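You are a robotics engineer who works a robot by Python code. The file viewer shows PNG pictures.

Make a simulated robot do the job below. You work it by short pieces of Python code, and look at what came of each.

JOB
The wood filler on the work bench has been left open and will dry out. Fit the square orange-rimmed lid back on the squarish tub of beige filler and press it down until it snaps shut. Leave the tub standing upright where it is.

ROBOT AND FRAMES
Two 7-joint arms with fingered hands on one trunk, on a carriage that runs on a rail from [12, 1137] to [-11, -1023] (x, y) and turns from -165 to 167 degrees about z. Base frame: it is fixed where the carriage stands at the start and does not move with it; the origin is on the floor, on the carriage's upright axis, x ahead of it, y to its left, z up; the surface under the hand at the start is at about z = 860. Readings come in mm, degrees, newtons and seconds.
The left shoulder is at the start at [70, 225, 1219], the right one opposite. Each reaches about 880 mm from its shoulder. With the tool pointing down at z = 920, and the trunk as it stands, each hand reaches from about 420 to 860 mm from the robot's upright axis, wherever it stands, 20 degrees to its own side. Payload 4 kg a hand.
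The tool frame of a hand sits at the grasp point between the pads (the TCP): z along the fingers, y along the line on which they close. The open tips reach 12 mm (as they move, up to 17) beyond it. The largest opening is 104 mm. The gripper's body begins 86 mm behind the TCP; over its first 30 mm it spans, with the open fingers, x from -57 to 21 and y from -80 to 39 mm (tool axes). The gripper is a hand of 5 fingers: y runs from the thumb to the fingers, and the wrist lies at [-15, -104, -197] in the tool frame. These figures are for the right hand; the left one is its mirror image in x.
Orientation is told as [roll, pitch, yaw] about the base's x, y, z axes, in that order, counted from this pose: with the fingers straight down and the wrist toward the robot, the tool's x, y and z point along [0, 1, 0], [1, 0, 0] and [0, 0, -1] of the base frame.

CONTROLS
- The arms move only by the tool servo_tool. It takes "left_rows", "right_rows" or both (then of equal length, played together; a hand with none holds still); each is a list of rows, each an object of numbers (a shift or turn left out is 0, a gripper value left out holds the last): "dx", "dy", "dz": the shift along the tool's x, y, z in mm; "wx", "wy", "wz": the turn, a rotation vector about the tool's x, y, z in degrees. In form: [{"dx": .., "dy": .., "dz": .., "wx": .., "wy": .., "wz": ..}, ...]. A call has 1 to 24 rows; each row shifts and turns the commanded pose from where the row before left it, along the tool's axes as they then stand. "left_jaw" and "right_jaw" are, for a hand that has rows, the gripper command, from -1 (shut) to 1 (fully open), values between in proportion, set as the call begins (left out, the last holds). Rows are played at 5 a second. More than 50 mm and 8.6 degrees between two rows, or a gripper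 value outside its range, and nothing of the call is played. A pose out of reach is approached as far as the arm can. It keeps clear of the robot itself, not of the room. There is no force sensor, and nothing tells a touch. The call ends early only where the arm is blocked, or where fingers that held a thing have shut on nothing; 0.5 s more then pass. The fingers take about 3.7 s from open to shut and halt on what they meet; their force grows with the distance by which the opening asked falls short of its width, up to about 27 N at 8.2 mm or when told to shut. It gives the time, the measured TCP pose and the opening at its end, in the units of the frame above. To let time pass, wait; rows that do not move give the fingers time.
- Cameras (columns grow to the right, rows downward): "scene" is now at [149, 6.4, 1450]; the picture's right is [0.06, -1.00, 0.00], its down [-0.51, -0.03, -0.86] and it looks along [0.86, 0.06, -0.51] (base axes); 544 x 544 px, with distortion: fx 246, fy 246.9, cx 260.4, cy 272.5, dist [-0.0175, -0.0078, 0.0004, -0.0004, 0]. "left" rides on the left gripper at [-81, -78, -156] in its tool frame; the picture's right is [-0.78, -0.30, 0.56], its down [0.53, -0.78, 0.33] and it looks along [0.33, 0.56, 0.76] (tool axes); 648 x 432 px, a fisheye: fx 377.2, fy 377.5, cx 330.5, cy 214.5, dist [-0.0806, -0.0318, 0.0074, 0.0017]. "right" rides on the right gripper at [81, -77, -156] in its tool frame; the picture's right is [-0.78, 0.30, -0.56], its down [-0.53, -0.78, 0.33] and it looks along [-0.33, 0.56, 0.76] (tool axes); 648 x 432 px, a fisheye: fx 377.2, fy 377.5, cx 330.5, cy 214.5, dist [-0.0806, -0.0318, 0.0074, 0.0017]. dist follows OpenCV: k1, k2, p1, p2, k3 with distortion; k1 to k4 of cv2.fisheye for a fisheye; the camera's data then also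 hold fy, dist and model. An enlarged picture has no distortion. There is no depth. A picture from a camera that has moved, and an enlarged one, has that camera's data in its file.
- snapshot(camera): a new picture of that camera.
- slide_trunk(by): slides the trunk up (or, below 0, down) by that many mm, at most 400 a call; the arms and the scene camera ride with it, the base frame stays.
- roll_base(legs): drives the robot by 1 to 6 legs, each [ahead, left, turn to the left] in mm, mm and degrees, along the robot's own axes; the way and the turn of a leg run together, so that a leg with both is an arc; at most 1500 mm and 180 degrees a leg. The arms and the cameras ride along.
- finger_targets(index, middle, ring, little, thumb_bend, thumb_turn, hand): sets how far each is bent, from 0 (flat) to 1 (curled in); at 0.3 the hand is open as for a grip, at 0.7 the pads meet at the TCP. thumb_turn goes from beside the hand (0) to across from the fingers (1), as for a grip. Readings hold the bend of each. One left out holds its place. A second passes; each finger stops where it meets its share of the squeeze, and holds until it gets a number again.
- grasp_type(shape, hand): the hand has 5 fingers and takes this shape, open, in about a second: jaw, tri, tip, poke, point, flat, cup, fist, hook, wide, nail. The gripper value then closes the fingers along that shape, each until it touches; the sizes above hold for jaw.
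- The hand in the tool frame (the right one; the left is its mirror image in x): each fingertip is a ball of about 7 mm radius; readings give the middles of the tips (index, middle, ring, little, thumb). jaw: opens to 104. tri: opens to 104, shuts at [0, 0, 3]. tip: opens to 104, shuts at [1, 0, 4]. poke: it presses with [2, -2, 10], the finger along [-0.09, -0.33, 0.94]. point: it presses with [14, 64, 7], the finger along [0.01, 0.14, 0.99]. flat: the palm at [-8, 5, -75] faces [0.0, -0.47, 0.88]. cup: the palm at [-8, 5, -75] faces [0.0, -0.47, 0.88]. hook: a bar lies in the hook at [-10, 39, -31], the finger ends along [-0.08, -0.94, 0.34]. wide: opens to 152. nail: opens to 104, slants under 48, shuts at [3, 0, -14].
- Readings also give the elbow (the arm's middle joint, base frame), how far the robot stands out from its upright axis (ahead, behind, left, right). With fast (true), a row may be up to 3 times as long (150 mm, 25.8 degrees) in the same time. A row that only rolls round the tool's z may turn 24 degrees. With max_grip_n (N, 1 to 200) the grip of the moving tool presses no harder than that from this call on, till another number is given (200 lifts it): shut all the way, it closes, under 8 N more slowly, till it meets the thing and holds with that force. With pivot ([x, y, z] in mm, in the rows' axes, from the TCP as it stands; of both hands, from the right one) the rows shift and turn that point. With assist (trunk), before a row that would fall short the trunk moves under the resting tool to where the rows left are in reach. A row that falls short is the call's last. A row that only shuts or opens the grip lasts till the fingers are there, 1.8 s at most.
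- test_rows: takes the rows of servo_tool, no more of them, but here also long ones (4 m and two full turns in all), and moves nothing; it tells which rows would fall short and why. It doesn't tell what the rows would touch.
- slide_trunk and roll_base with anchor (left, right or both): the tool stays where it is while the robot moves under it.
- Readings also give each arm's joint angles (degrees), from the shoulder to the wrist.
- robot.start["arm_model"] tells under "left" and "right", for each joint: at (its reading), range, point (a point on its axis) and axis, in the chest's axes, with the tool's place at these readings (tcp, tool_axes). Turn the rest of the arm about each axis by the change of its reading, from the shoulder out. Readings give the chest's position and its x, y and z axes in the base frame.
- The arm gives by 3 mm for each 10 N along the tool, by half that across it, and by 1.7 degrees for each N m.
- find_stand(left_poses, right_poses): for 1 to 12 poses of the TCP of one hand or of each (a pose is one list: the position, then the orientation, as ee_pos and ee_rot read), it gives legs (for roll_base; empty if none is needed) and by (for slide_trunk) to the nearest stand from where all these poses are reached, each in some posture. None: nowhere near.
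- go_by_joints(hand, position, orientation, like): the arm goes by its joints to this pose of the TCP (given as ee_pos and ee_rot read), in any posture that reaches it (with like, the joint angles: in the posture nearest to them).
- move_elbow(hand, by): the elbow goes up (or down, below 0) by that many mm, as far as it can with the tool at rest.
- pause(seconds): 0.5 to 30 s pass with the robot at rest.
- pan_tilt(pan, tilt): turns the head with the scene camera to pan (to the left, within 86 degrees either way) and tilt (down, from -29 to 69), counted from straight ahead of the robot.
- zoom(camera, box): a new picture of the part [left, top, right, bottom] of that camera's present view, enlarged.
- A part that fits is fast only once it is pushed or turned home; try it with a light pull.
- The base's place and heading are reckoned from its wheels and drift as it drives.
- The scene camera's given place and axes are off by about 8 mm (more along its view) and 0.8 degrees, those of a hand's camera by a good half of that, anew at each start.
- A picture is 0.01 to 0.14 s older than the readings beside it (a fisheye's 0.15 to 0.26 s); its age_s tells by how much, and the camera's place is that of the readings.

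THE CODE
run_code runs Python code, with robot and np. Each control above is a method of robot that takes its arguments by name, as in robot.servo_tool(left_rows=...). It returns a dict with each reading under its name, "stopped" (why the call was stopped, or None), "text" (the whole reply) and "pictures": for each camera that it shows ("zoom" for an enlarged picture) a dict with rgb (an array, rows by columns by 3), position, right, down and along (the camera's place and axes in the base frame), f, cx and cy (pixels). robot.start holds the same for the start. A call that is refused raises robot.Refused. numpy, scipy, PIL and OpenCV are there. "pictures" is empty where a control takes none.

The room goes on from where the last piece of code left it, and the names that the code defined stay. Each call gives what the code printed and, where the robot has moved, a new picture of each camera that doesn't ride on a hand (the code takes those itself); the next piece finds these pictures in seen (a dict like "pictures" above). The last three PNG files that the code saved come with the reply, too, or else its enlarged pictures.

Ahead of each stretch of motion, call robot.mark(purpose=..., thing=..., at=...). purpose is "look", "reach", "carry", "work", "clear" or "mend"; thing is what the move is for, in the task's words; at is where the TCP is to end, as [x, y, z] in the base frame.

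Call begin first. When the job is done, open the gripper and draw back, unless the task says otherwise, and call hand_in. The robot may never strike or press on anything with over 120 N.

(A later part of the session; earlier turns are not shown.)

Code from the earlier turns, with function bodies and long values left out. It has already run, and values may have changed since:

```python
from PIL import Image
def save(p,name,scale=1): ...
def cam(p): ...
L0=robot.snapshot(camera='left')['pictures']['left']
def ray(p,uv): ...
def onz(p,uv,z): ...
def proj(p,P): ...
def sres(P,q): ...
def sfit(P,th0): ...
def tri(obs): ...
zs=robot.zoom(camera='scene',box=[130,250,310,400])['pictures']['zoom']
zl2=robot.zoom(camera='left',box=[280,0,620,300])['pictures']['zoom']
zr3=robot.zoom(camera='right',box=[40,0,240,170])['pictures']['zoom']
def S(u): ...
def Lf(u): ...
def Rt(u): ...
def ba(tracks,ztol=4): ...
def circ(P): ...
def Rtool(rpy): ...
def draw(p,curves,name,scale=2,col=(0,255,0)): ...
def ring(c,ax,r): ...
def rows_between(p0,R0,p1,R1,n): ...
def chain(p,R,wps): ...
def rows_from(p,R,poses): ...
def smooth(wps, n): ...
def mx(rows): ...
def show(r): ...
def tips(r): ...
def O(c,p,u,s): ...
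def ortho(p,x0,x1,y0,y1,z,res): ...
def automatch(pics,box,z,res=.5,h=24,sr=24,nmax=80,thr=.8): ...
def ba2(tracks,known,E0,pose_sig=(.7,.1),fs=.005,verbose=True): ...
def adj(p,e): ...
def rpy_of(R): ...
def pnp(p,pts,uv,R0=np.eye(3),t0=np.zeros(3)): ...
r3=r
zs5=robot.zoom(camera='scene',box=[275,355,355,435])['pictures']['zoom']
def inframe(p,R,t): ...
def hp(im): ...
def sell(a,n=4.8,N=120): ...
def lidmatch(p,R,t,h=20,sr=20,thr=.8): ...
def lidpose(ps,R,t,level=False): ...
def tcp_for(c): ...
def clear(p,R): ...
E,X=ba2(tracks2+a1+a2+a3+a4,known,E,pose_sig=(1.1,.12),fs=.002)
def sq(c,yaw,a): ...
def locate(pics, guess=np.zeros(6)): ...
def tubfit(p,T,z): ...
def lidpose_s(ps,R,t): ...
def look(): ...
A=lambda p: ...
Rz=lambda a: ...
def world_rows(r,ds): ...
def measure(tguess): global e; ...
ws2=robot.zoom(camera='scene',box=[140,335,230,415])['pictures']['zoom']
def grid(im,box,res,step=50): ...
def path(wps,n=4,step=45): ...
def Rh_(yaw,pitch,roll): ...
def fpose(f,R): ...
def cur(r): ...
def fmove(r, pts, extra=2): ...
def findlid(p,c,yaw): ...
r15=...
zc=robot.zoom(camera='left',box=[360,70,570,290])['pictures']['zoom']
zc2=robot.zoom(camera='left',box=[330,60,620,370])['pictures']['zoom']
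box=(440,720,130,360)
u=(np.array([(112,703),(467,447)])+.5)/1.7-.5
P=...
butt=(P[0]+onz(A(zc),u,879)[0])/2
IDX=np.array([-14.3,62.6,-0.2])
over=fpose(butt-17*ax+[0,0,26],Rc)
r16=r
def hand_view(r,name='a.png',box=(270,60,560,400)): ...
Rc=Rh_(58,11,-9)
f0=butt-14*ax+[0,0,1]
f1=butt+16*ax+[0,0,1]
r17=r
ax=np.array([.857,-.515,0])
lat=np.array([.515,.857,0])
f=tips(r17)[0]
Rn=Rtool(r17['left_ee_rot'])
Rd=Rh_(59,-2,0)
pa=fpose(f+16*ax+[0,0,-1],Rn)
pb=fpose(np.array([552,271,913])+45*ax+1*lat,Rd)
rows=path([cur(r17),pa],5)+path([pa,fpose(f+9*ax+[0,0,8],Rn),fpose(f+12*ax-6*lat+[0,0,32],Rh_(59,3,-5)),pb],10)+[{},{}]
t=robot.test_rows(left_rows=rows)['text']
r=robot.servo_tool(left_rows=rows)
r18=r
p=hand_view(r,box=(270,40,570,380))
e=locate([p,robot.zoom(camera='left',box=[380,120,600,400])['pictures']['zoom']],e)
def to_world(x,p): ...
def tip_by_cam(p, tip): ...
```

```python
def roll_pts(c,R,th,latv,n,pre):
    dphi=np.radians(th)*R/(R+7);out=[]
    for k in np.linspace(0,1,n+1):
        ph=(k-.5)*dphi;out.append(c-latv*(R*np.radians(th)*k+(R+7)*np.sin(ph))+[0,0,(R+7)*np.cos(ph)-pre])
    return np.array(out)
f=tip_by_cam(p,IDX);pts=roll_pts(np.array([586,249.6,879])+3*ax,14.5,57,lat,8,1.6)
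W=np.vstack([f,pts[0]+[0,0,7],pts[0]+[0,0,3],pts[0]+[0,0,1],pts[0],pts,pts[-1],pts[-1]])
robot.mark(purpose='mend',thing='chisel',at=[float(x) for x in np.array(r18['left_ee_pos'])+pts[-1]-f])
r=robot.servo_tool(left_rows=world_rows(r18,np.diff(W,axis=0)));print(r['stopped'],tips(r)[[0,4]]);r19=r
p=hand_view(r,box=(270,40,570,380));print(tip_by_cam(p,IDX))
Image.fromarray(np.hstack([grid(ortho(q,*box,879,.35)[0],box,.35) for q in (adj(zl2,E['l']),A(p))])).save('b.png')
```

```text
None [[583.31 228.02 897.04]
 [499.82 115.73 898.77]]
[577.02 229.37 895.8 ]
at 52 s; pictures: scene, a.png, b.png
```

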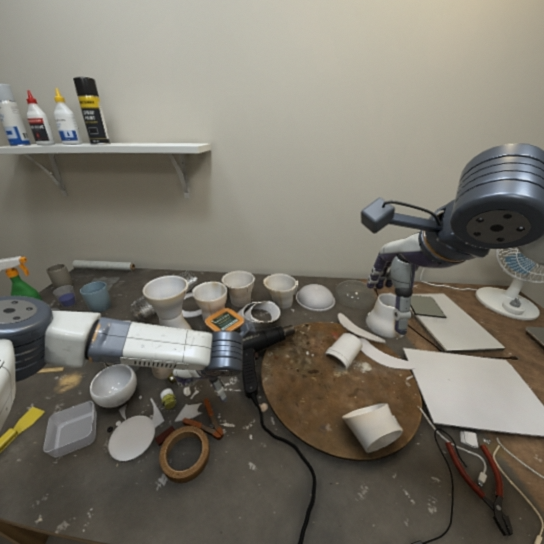

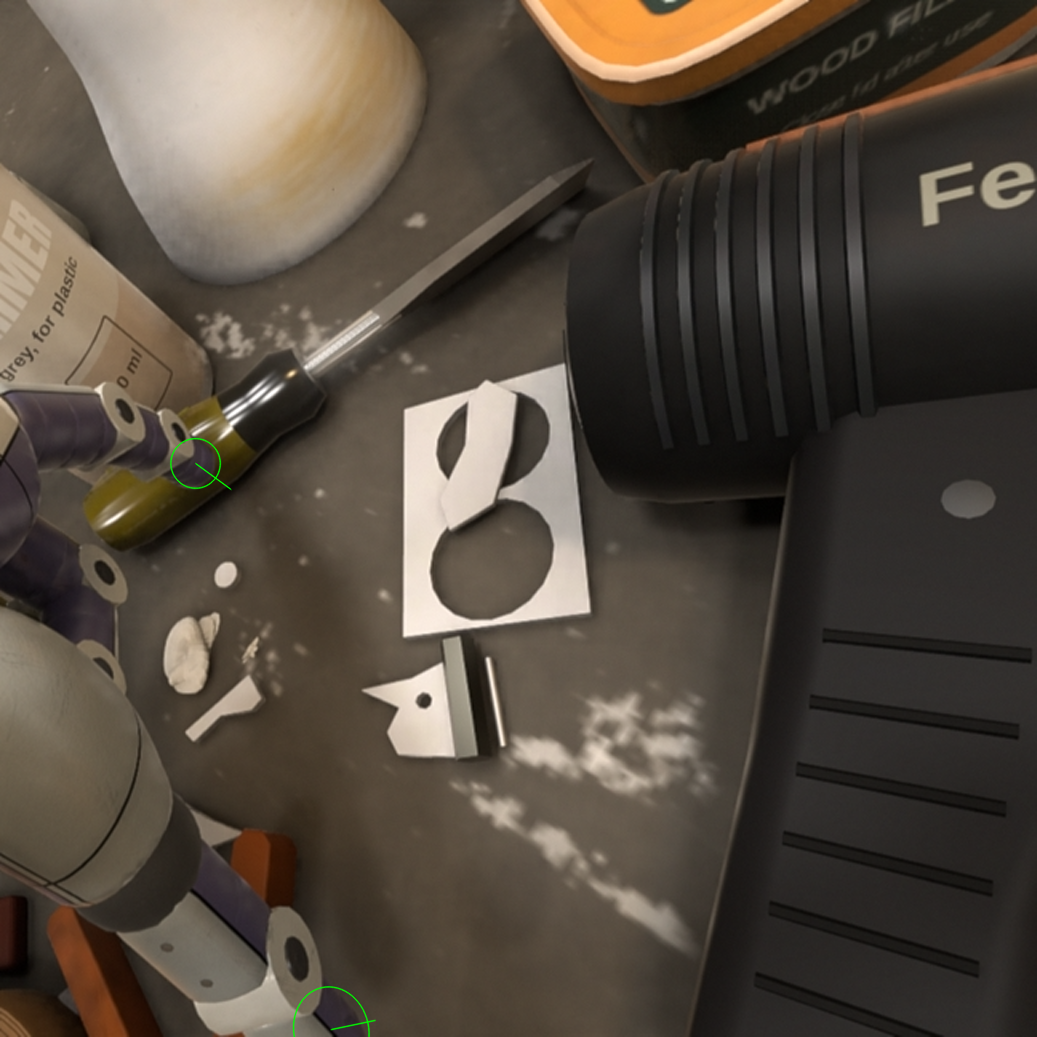

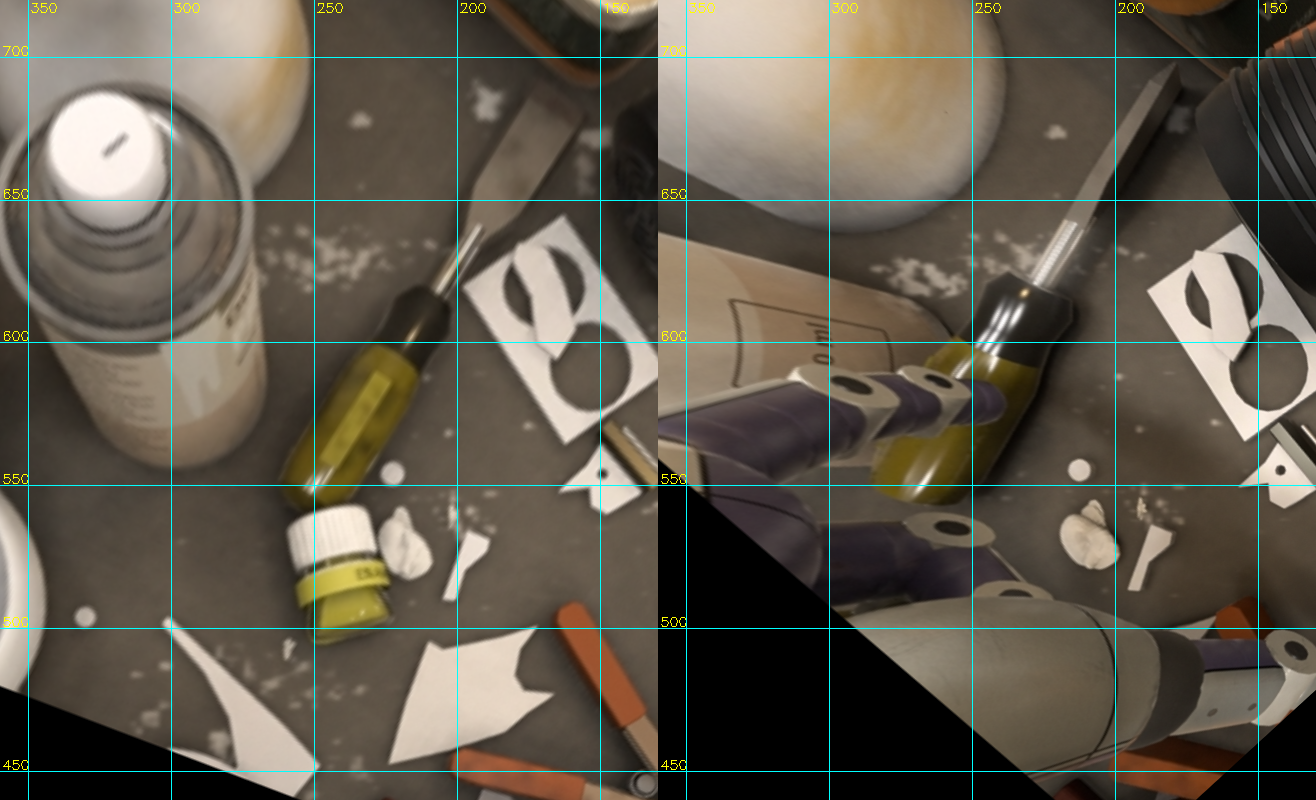

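```python
p19=p;e=locate([p,robot.zoom(camera='left',box=[360,110,560,330])['pictures']['zoom']],e);print(tip_by_cam(p,IDX))
zh=robot.zoom(camera='left',box=[285,130,415,260])['pictures']['zoom']
def cyl(c,R): return [ring(c+s*ax,ax,R) for s in (-20,0)]+[[c-45*ax,c+130*ax]]
c=np.array([586,249.6,879]);ft=tip_by_cam(zh,IDX)
draw(A(zh),cyl(c,14.5)+[ring(ft,ft-zh['position'],7)],'a.png',1.6)
print(tri([(A(p),(np.array((226,575))+.5)/1.6-.5),(adj(zl2,E['l']),(430/1.5,778/1.5)),(adj(zs,E['s']),(358/2,885/2))]))
print('orig neck',tri([(adj(zl2,E['l']),(396/1.5,695/1.5)),(adj(zs,E['s']),(428/2,762/2)),(adj(zr3,E['r']),(288/1.5,669/1.5))]))
zr10=robot.zoom(camera='right',box=[0,60,110,190])['pictures']['zoom'];draw(adj(zr10,E['r']),cyl(c,14.5)+[ring(ft,ft-zr10['position'],7)],'b.png',1.6)
```

```text
pnp 40 [ 0.74  3.12 -0.93  0.26 -0.85  0.06] 0.13621272078413682
[579.07 228.82 897.9 ]
(array([556.86, 222.25, 869.  ]), [0.4, 0.5, 0.5])
orig neck (array([615.92, 206.98, 880.22]), [0.4, 0.7, 0.4])
at 52 s; pictures: a.png, b.png
```

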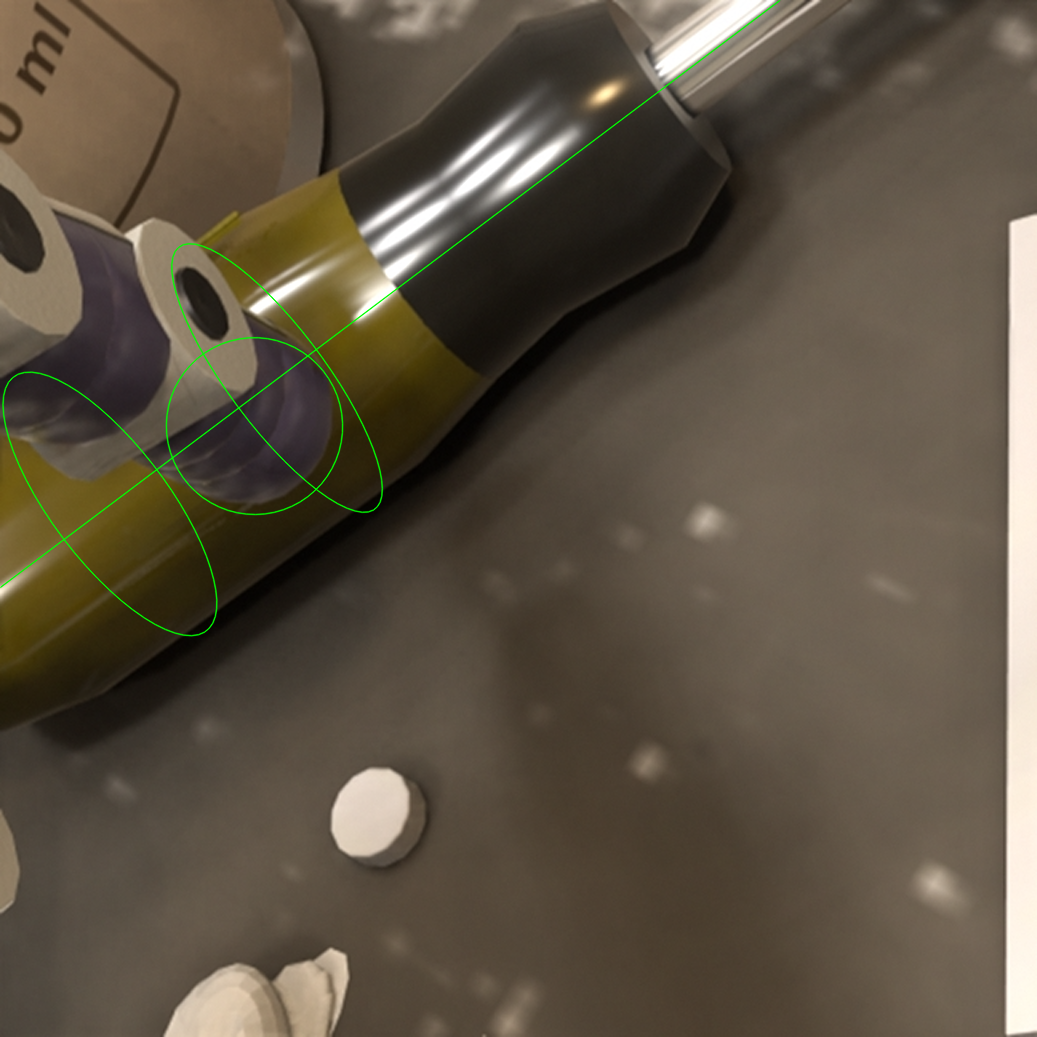

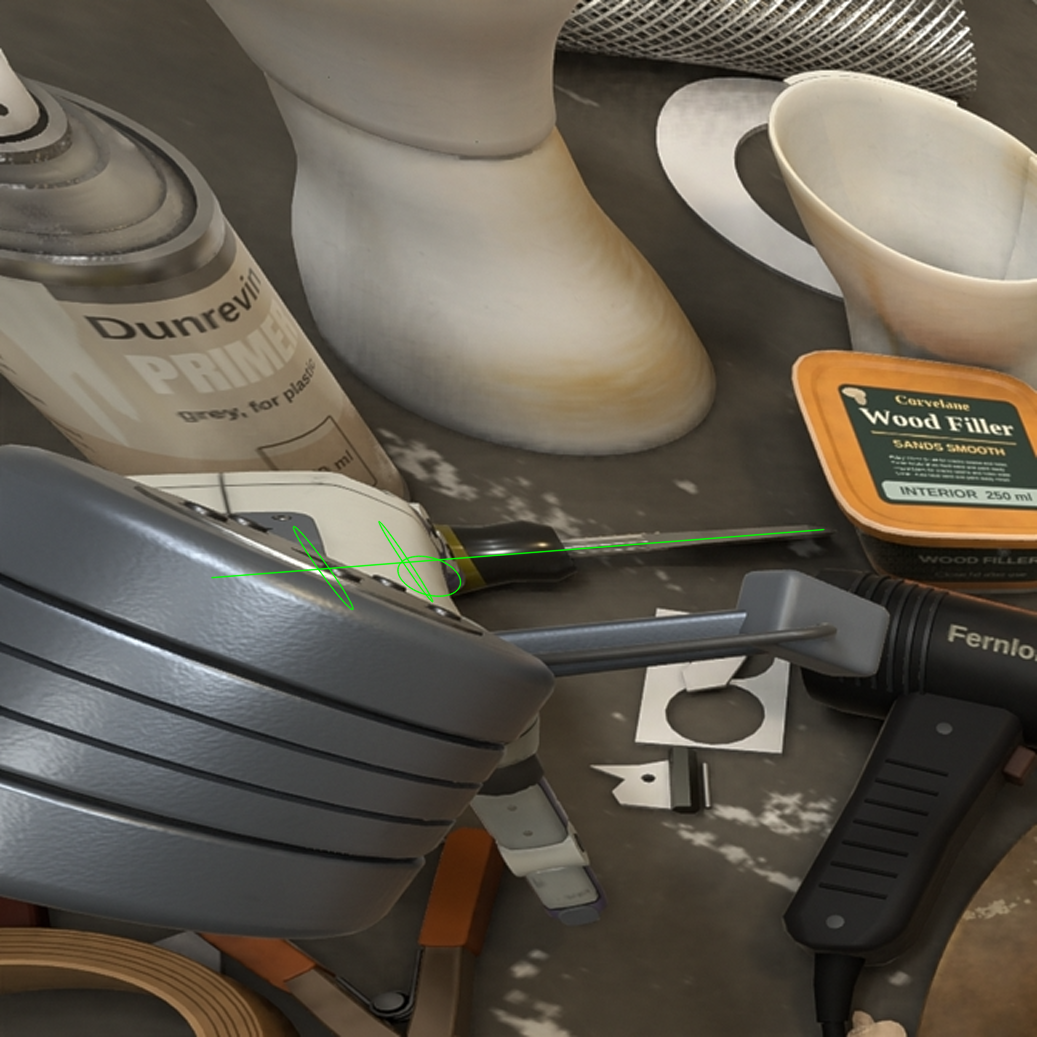

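```python
f=tip_by_cam(p19,IDX);pts=roll_pts(np.array([586.5,250.4,877.7])+0*ax,13.7,60,lat,8,3.0)
W=np.vstack([f,f+lat*5+[0,0,6],(f+pts[0])/2+[0,0,9],pts[0]+[0,0,9],pts[0]+[0,0,5],pts[0]+[0,0,2],pts[0],pts,pts[-1],pts[-1]]);print(pts[[0,4,-1]])
r=robot.servo_tool(left_rows=world_rows(r19,np.diff(W,axis=0)));print(r['stopped'],tips(r)[[0,4]],r['left_fingertips'][0]);r20=r
p=hand_view(r,box=(270,40,570,380));e=locate([p,robot.zoom(camera='left',box=[360,110,560,330])['pictures']['zoom']],e);print(tip_by_cam(p,IDX))
Image.fromarray(np.hstack([grid(ortho(q,*box,878,.35)[0],box,.35) for q in (adj(zl2,E['l']),A(p))])).save('b.png')
```

```text
[[590.12 256.43 894.17]
 [582.81 244.25 895.4 ]
 [575.49 232.08 894.17]]
None [[578.43 230.99 895.01]
 [495.15 118.54 896.29]] [-13.9, 61.9, -0.7]
pnp 42 [-1.11  4.04 -0.33  0.3  -0.66  0.  ] 0.1012227852623857
[574.64 232.87 894.35]
at 56 s; pictures: scene, a.png, b.png
```

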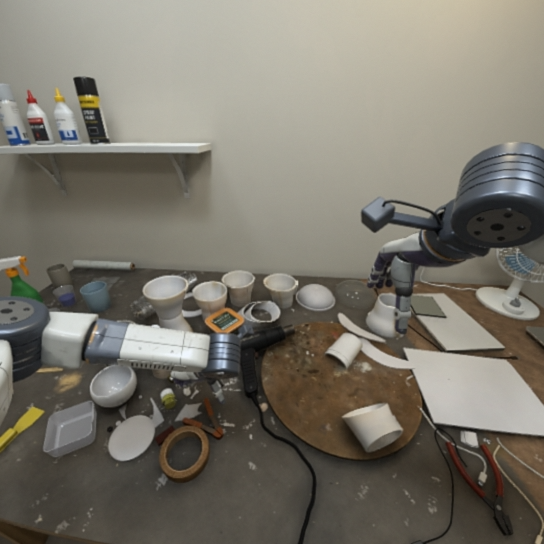

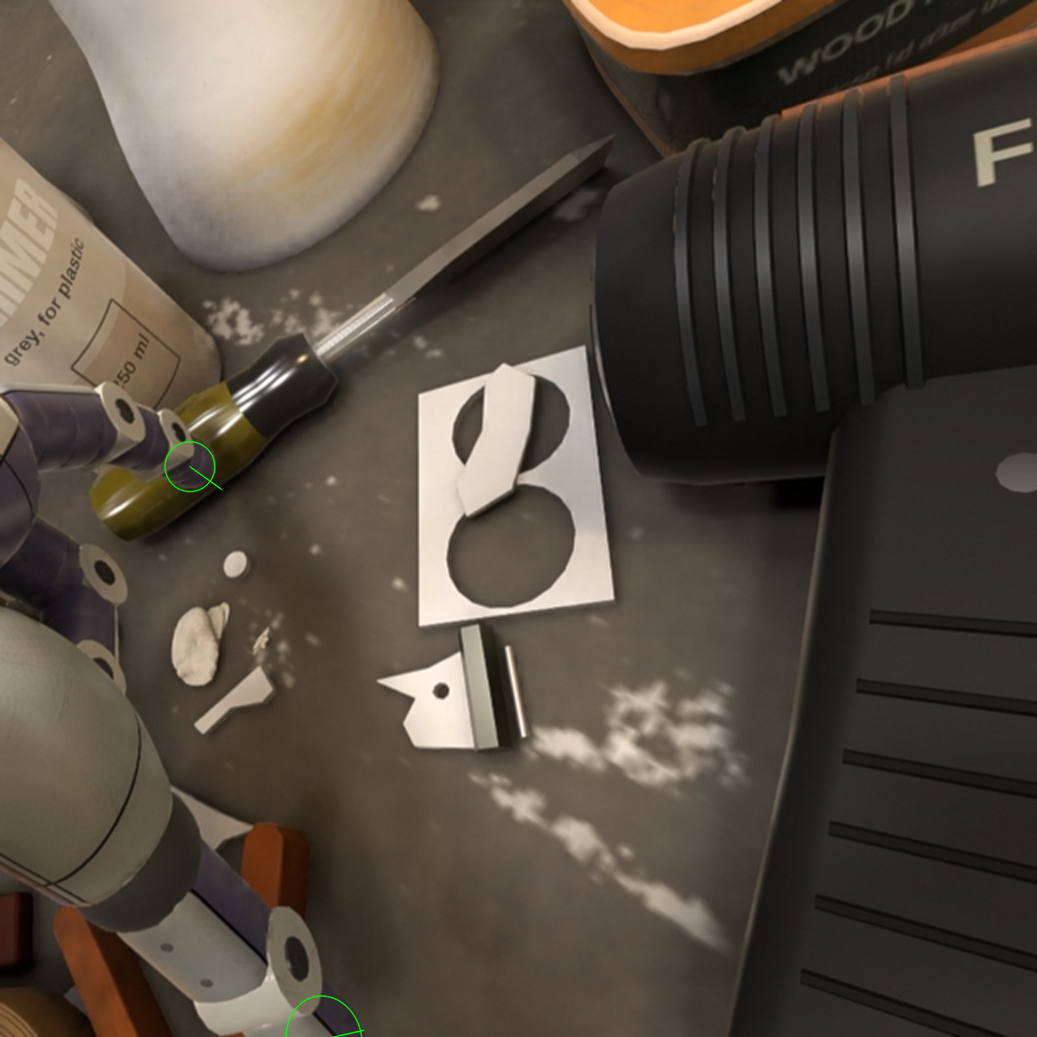

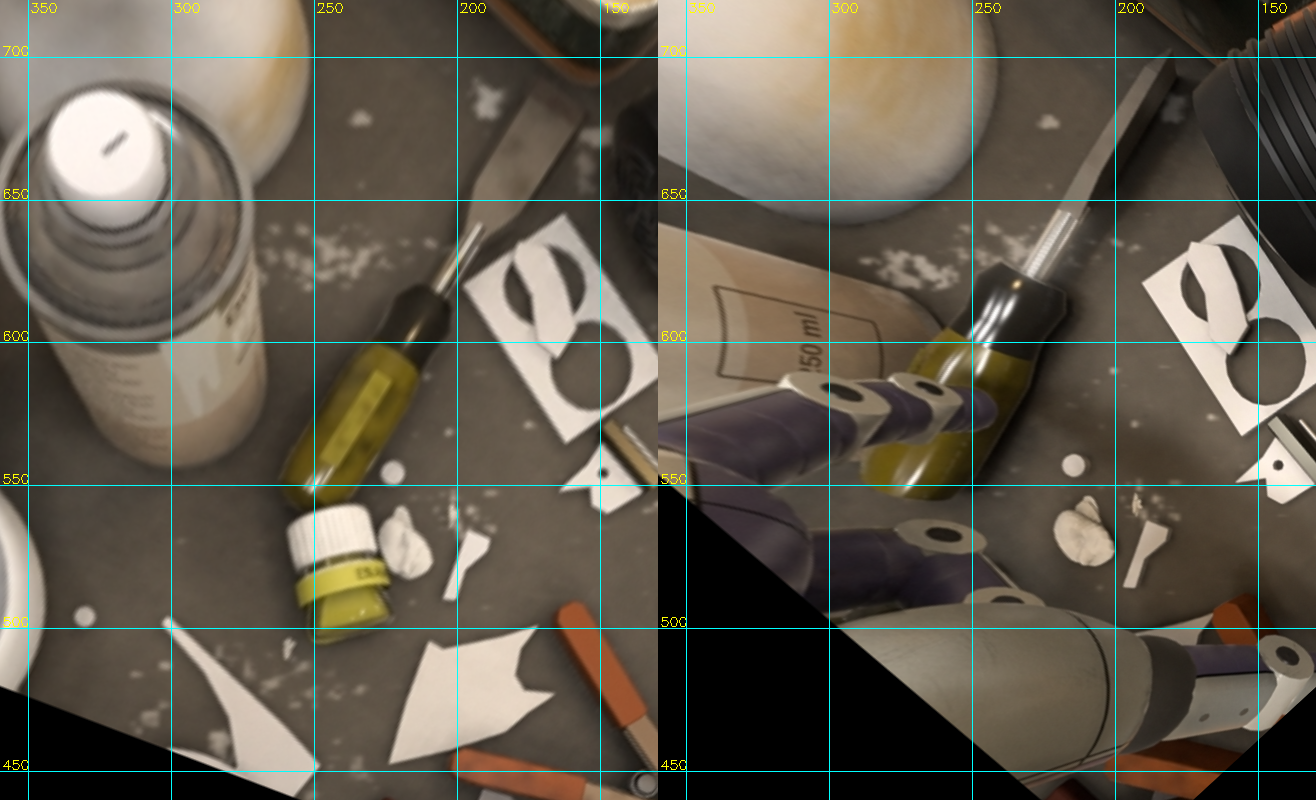

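```python
p20=p;e20=e.copy()
e=locate([zc2]);print('neck',tri([(A(zc),(np.array((467,447))+.5)/1.7-.5),(adj(ws2,E['s']),(np.array((540,441))+.5)/2-.5)]))
print('tip corner',tri([(A(zc),(np.array((925,128))+.5)/1.7-.5),(adj(ws2,E['s']),(np.array((808,199))+.5)/2-.5)]))
print('table spot',tri([(A(zc),(np.array((763,98))+.5)/1.7-.5),(adj(ws2,E['s']),(np.array((705,198))+.5)/2-.5)]))
P=onz(A(zc),(np.array([(200,562),(275,657)])+.5)/1.7-.5,877);d=ray(A(zc),(np.array([(200,562),(275,657)])+.5)/1.7-.5);print('dia',np.arccos(d[0]@d[1])*np.linalg.norm(P.mean(0)-A(zc)['position']))
e=e20
# the robot's own fingertip, seen by two cameras while it stood on the board
print('board contact, scene cam: tip z for its read x,y',[ (lambda o,dd,t:(o+dd*((t[:2]-o[:2])@dd[:2])/(dd[:2]@dd[:2])))(adj(zs5,E['s'])['position'],ray(adj(zs5,E['s']),np.array(u)/2)[0],tips(r3)[i]) for i,u in ((0,(874,655)),(4,(232,578)))])
zh2=robot.zoom(camera='left',box=[285,130,415,260])['pictures']['zoom'];ft=tip_by_cam(zh2,IDX)
draw(A(zh2),cyl(c,14.5)+[ring(ft,ft-zh2['position'],7)],'a.png',1.6)
```

```text
pnp 40 [ 0.47  2.42 -1.37 -0.07 -0.67  0.16] 0.10116259316331444
neck (array([594.19, 245.77, 882.02]), [0.0, 0.0])
tip corner (array([670.88, 200.63, 883.55]), [1.1, 1.1])
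table spot (array([687.92, 235.4 , 862.66]), [0.6, 0.6])
dia 25.88336977660604
board contact, scene cam: tip z for its read x,y [array([ 514.44, -166.65,  883.91]), array([522.25, -51.44, 882.34])]
at 56 s; pictures: a.png
```

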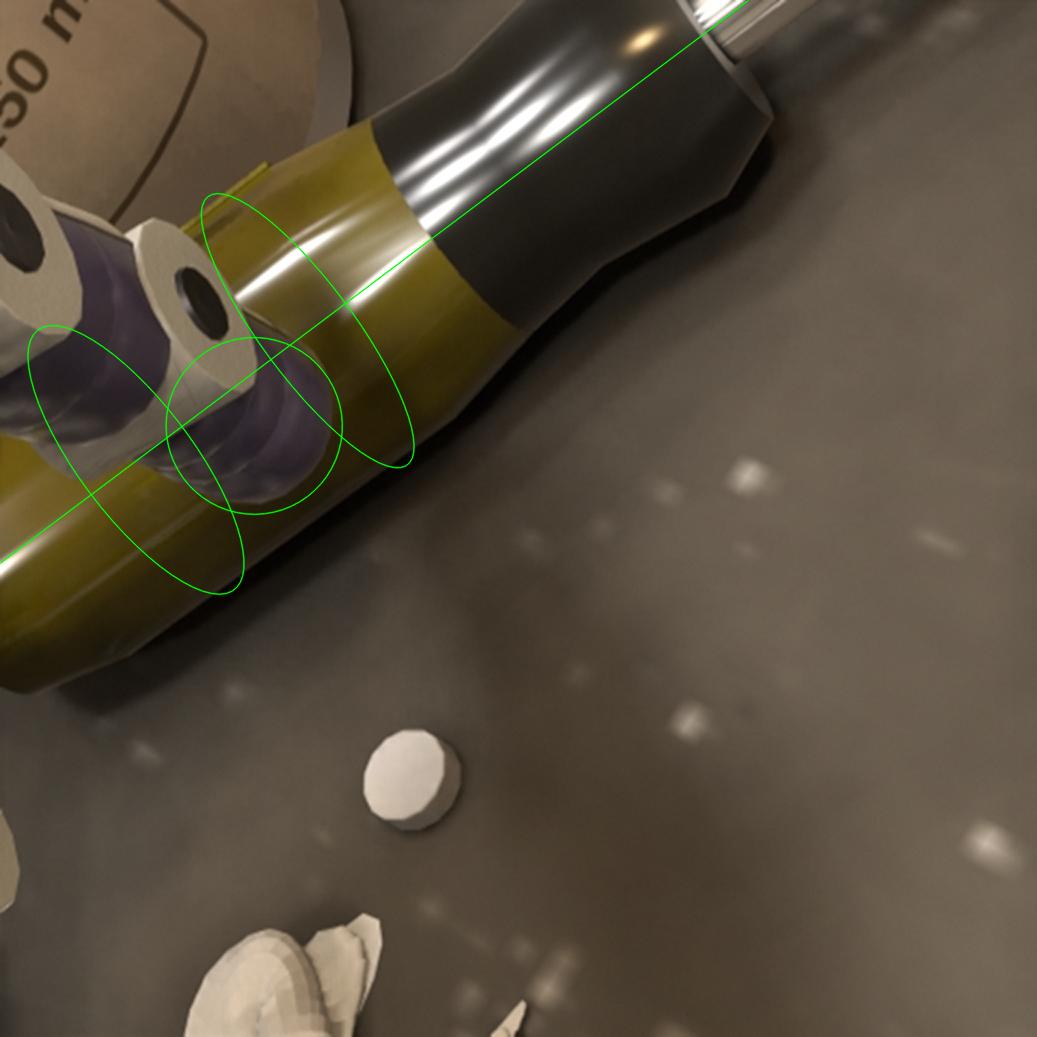

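```python
f=tip_by_cam(p20,IDX);pts=roll_pts(np.array([587.6,252.4,874])-1*ax,13,60,lat,8,3.0)
W=np.vstack([f,f+lat*6+[0,0,4],(f+pts[0])/2+[0,0,8],pts[0]+[0,0,9],pts[0]+[0,0,5],pts[0]+[0,0,2],pts[0],pts,pts[-1],pts[-1]]);print(pts[[0,4,-1]])
r=robot.servo_tool(left_rows=world_rows(r20,np.diff(W,axis=0)));print(r['stopped'],tips(r)[[0,4]],r['left_fingertips'][0]);r21=r
p=hand_view(r,box=(270,40,570,380));e=locate([p,robot.zoom(camera='left',box=[360,110,560,330])['pictures']['zoom']],e);print(tip_by_cam(p,IDX));p21=p
Image.fromarray(np.hstack([grid(ortho(q,*box,877,.35)[0],box,.35) for q in (adj(zl2,E['l']),A(p))])).save('b.png')
```

```text
[[590.18 258.64 889.85]
 [583.24 247.08 891.  ]
 [576.29 235.53 889.85]]
None [[581.78 237.14 892.03]
 [496.95 121.4  891.69]] [-14.0, 65.5, -1.4]
pnp 37 [-0.86  3.67  1.    0.44 -0.6  -0.13] 0.16338319501084086
[576.66 235.88 891.38]
at 60 s; pictures: scene, a.png, b.png
```

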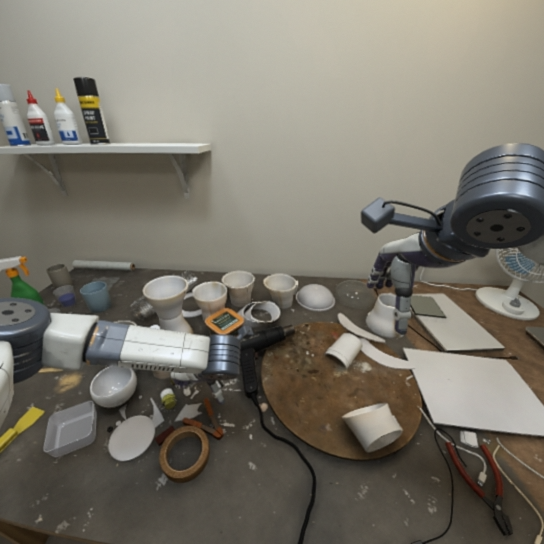

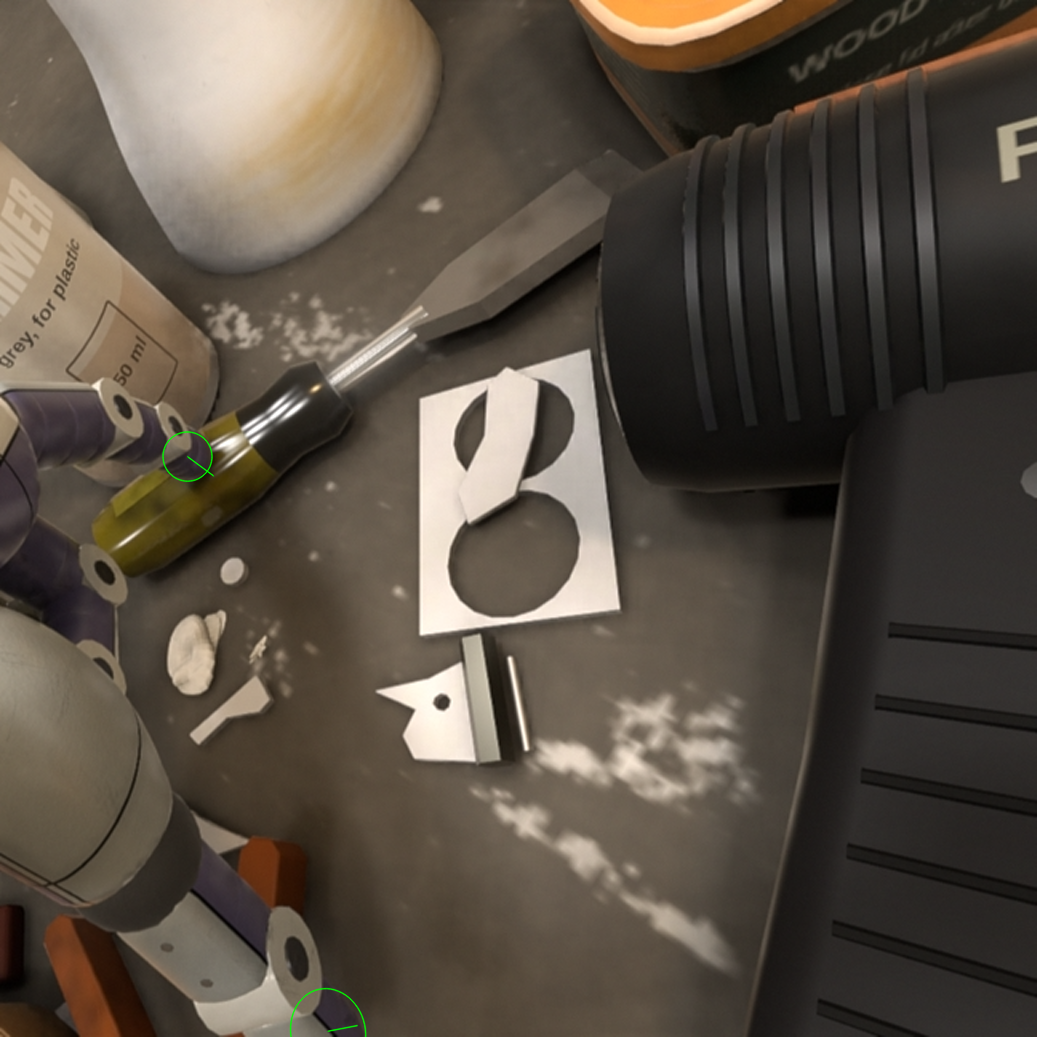

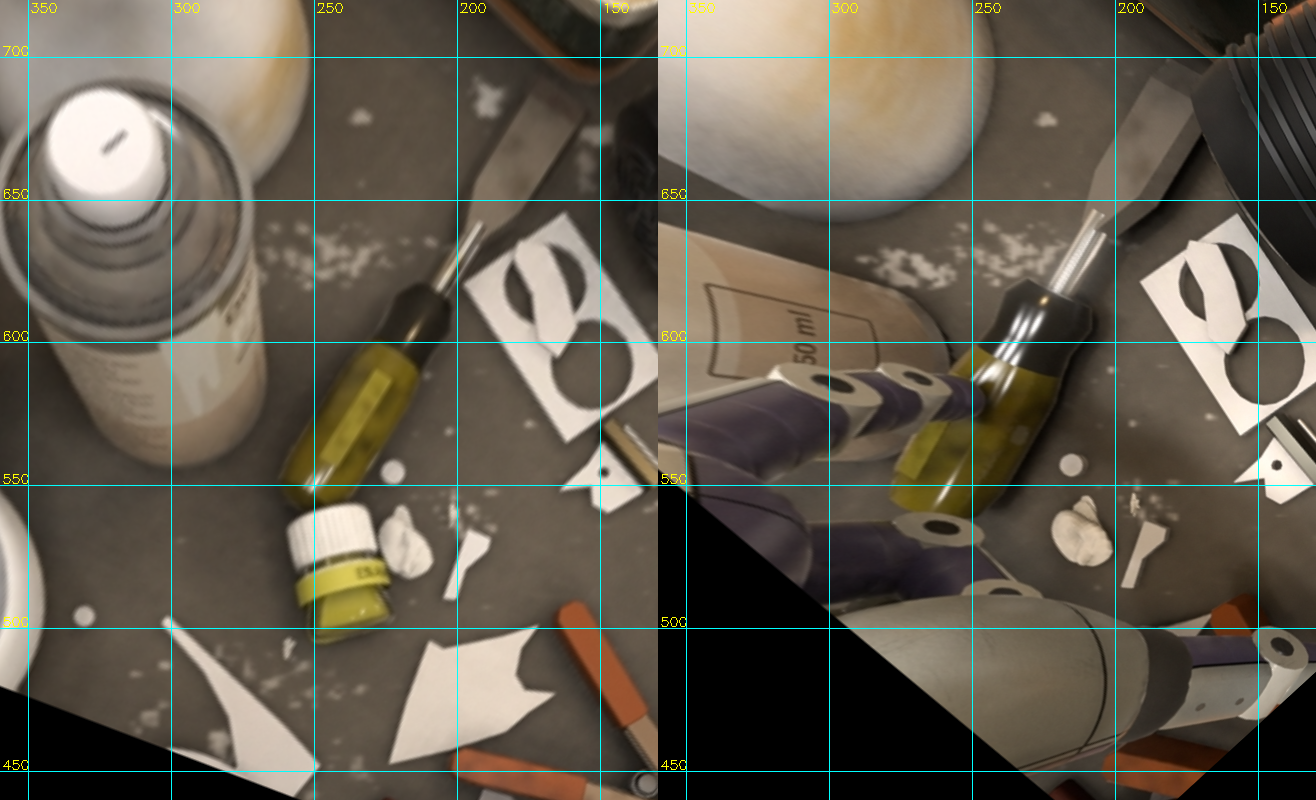

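```python
off=np.array(r21['left_ee_pos'])+Rtool(r21['left_ee_rot'])@IDX-tip_by_cam(p21,IDX);print(off)
f=tip_by_cam(p21,IDX)+off;Rn=Rtool(r21['left_ee_rot']);Rc=Rh_(55,10,-3)
pb=fpose(np.array([498,292,905])+off,Rc)
rows=world_rows(r21,[lat*1.2+[0,0,2],lat*.8+[0,0,3]])+path([fpose(f+2*lat+[0,0,5],Rn),fpose(f+[-10,4,28],Rn),fpose((520,272,922),Rc),pb],11)+[{},{}]
t=robot.test_rows(left_rows=rows)['text'];print(t);assert t.startswith('every')
robot.mark(purpose='mend',thing='small paint pot',at=[float(x) for x in pb[0]])
r=robot.servo_tool(left_rows=rows);print(r['stopped'],tips(r)[[0,4]],r['left_fingertips'][0]);r22=r
def check(r):
    global e
    p=hand_view(r,box=(270,40,570,380));e=locate([p,robot.zoom(camera='left',box=[380,60,620,330])['pictures']['zoom']],e);print(tip_by_cam(p,IDX))
    Image.fromarray(np.hstack([grid(ortho(q,*box,879,.35)[0],box,.35) for q in (adj(zl2,E['l']),A(p))])).save('b.png');return p
p22=check(r)
```

```text
[ 3.91 -1.33 -0.67]
every row is in reach
left fingertips at the last pose, as now bent (base frame): [[503.0, 293.0, 903.0], [446.0, 259.0, 970.0], [433.0, 267.0, 976.0], [423.0, 274.0, 979.0], [412.0, 188.0, 934.0]]
None [[500.85 291.07 904.14]
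 [410.5  187.47 935.78]] [-13.7, 63.0, 0.3]
pnp 55 [-0.67  2.41 -0.82  0.01 -0.51  0.05] 0.10162311947360791
[496.99 290.4  904.51]
at 63 s; pictures: scene, a.png, b.png
```

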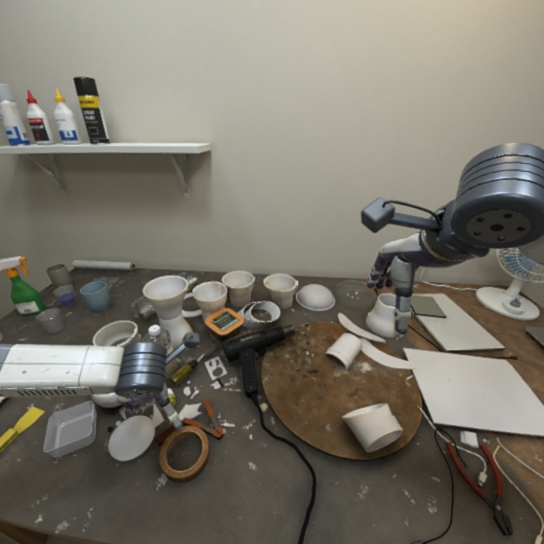

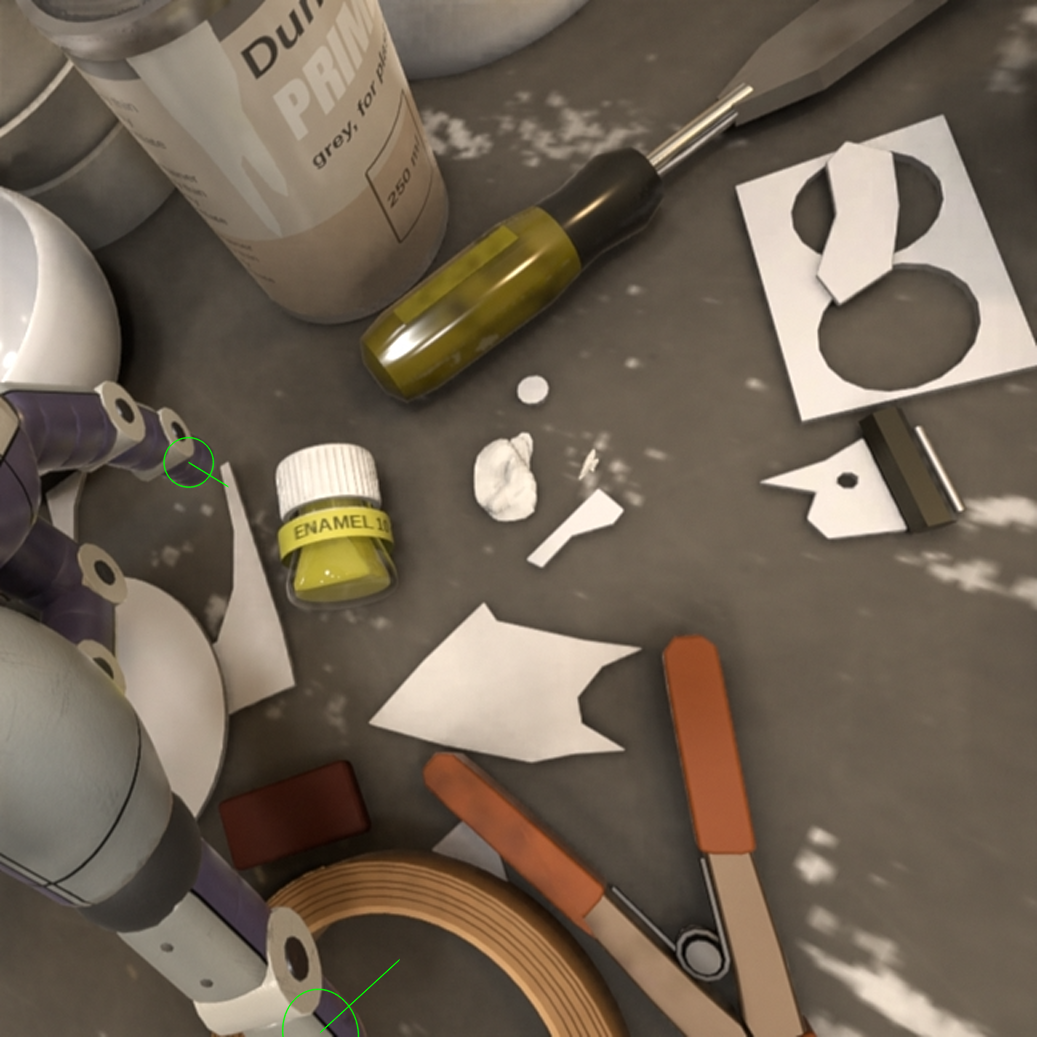

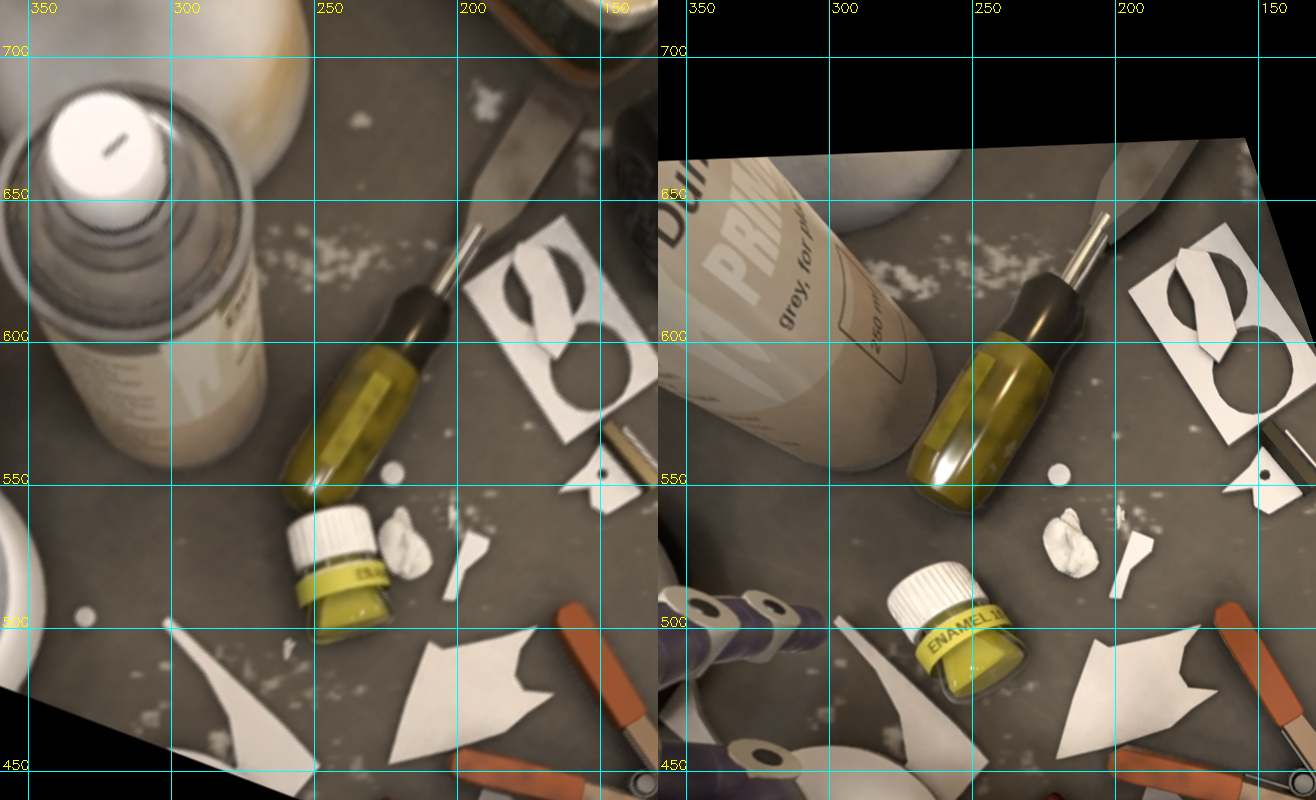

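```python
def fgo(r,p,pts,extra=2):
    f=tip_by_cam(p,IDX);f0=f.copy();ds=[]
    for q,n in pts: ds+=[(np.array(q,float)-f)/n]*n;f=np.array(q,float)
    return world_rows(r,ds)+[{}]*extra,[float(x) for x in np.array(r['left_ee_pos'])+f-f0]
rows,at=fgo(r22,p22,[((498,289,878),4),((507,271,877),7)])
robot.mark(purpose='mend',thing='small paint pot',at=at)
r=robot.servo_tool(left_rows=rows);print(r['stopped'],tips(r)[[0,4]],r['left_fingertips'][0]);r23=r;p23=check(r)
```

```text
None [[512.39 272.47 874.65]
 [422.19 168.66 906.05]] [-13.7, 63.0, 0.3]
pnp 50 [-0.65  3.68 -1.51  0.18 -0.33 -0.08] 0.09033038408753402
[508.48 271.52 876.71]
at 66 s; pictures: scene, a.png, b.png
```

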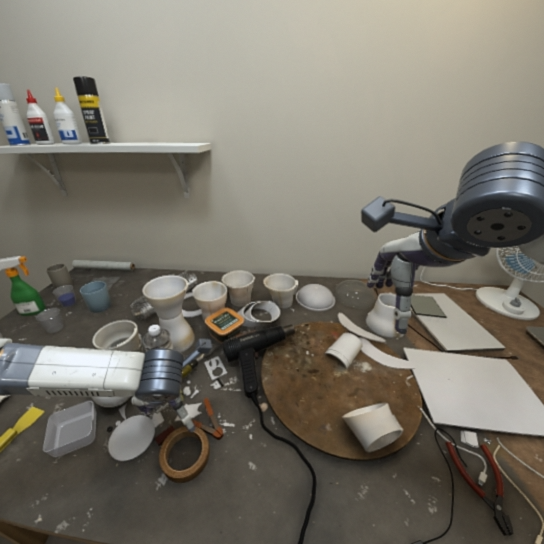

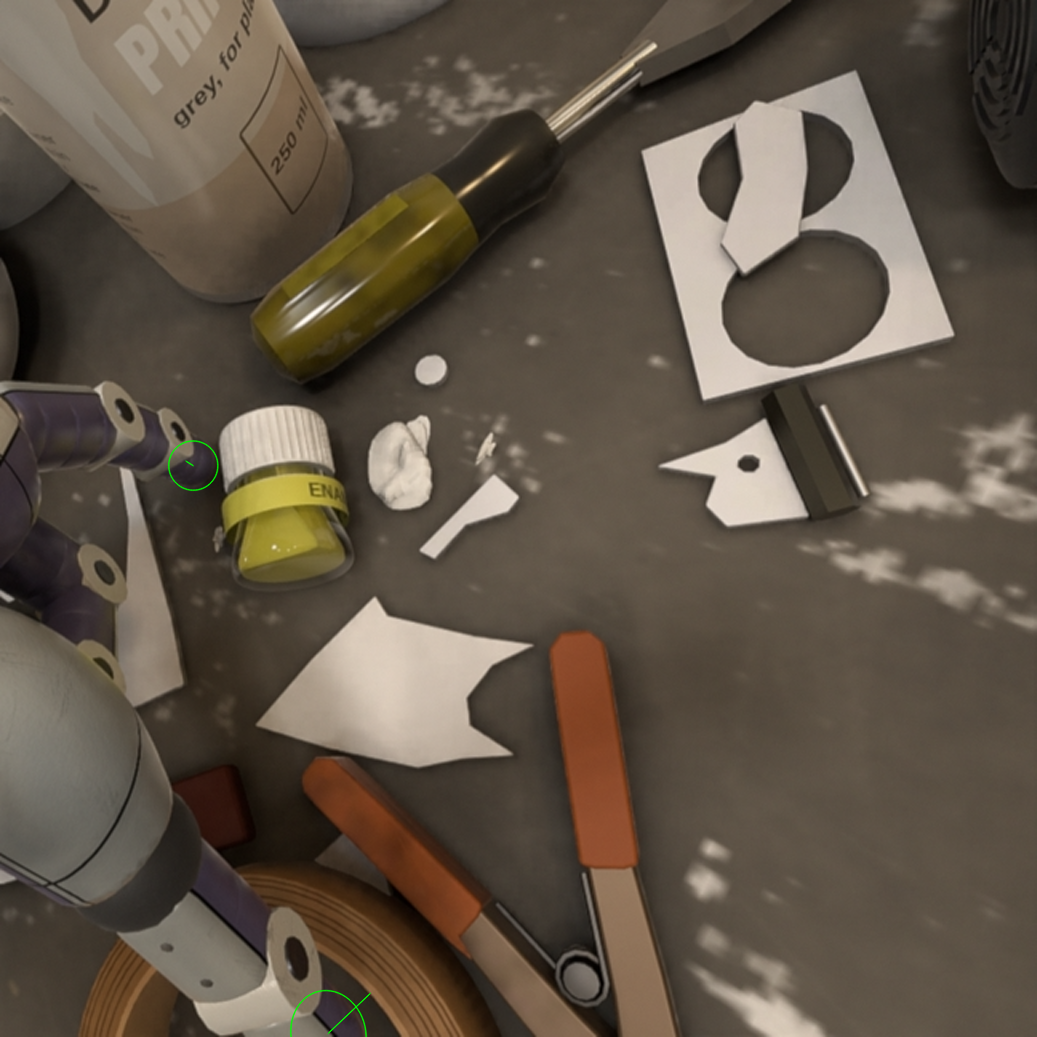

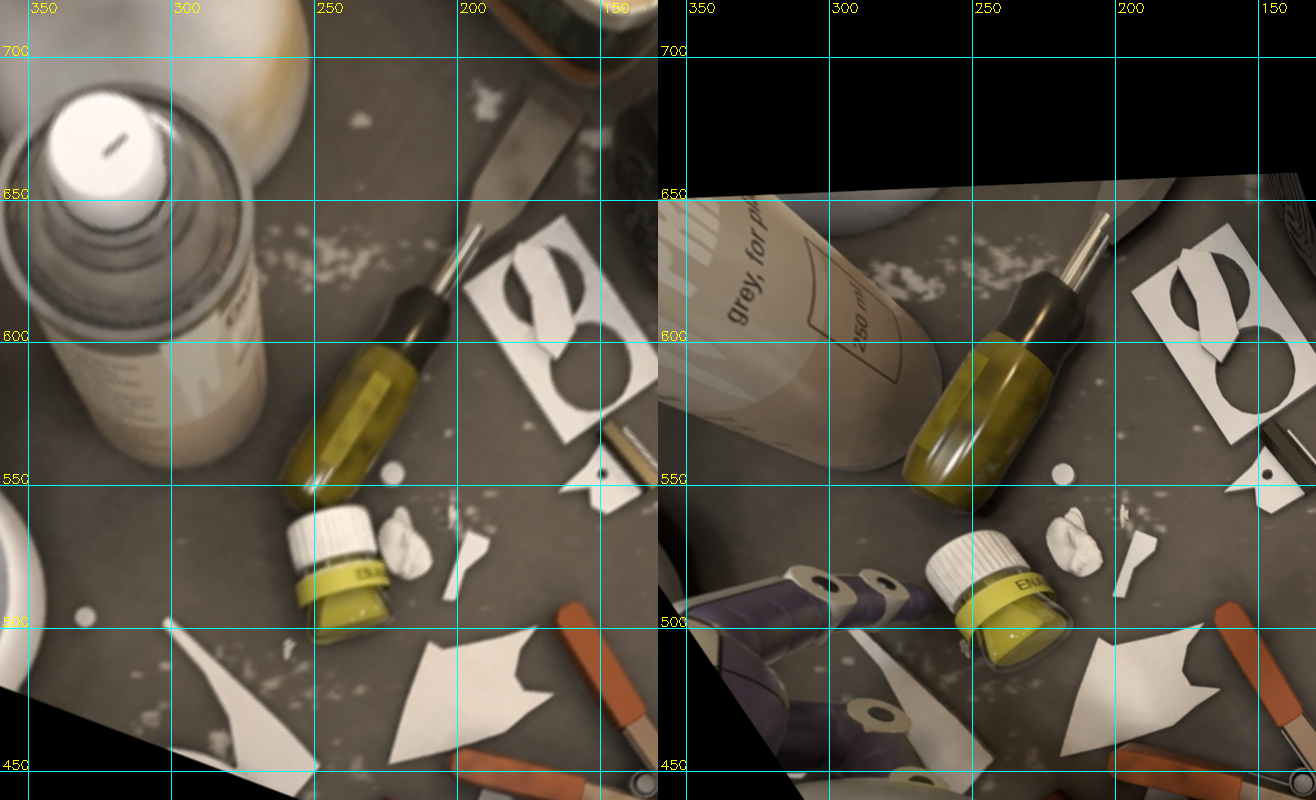

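```python
rt=np.array([.469,-.883,0]);cc=np.array([507.5,215.6,879.])
rows,at=fgo(r23,p23,[((505,275,897),2),((505,262,915),2),((508,225,915),3),(cc+6*rt+[0,0,20],2),(cc+5*rt,3),(cc-5.5*rt,7)],extra=3)
robot.mark(purpose='mend',thing='small paint pot',at=at)
r=robot.servo_tool(left_rows=rows);print(r['stopped'],tips(r)[[0,4]],r['left_fingertips'][0]);r24=r;p24=check(r)
```

```text
None [[509.99 221.17 877.55]
 [419.79 117.36 908.95]] [-13.7, 63.0, 0.3]
pnp 47 [-0.78  3.7   0.1   0.21 -0.13 -0.06] 0.08523540465920121
[505.74 220.   877.72]
at 70 s; pictures: scene, a.png, b.png
```

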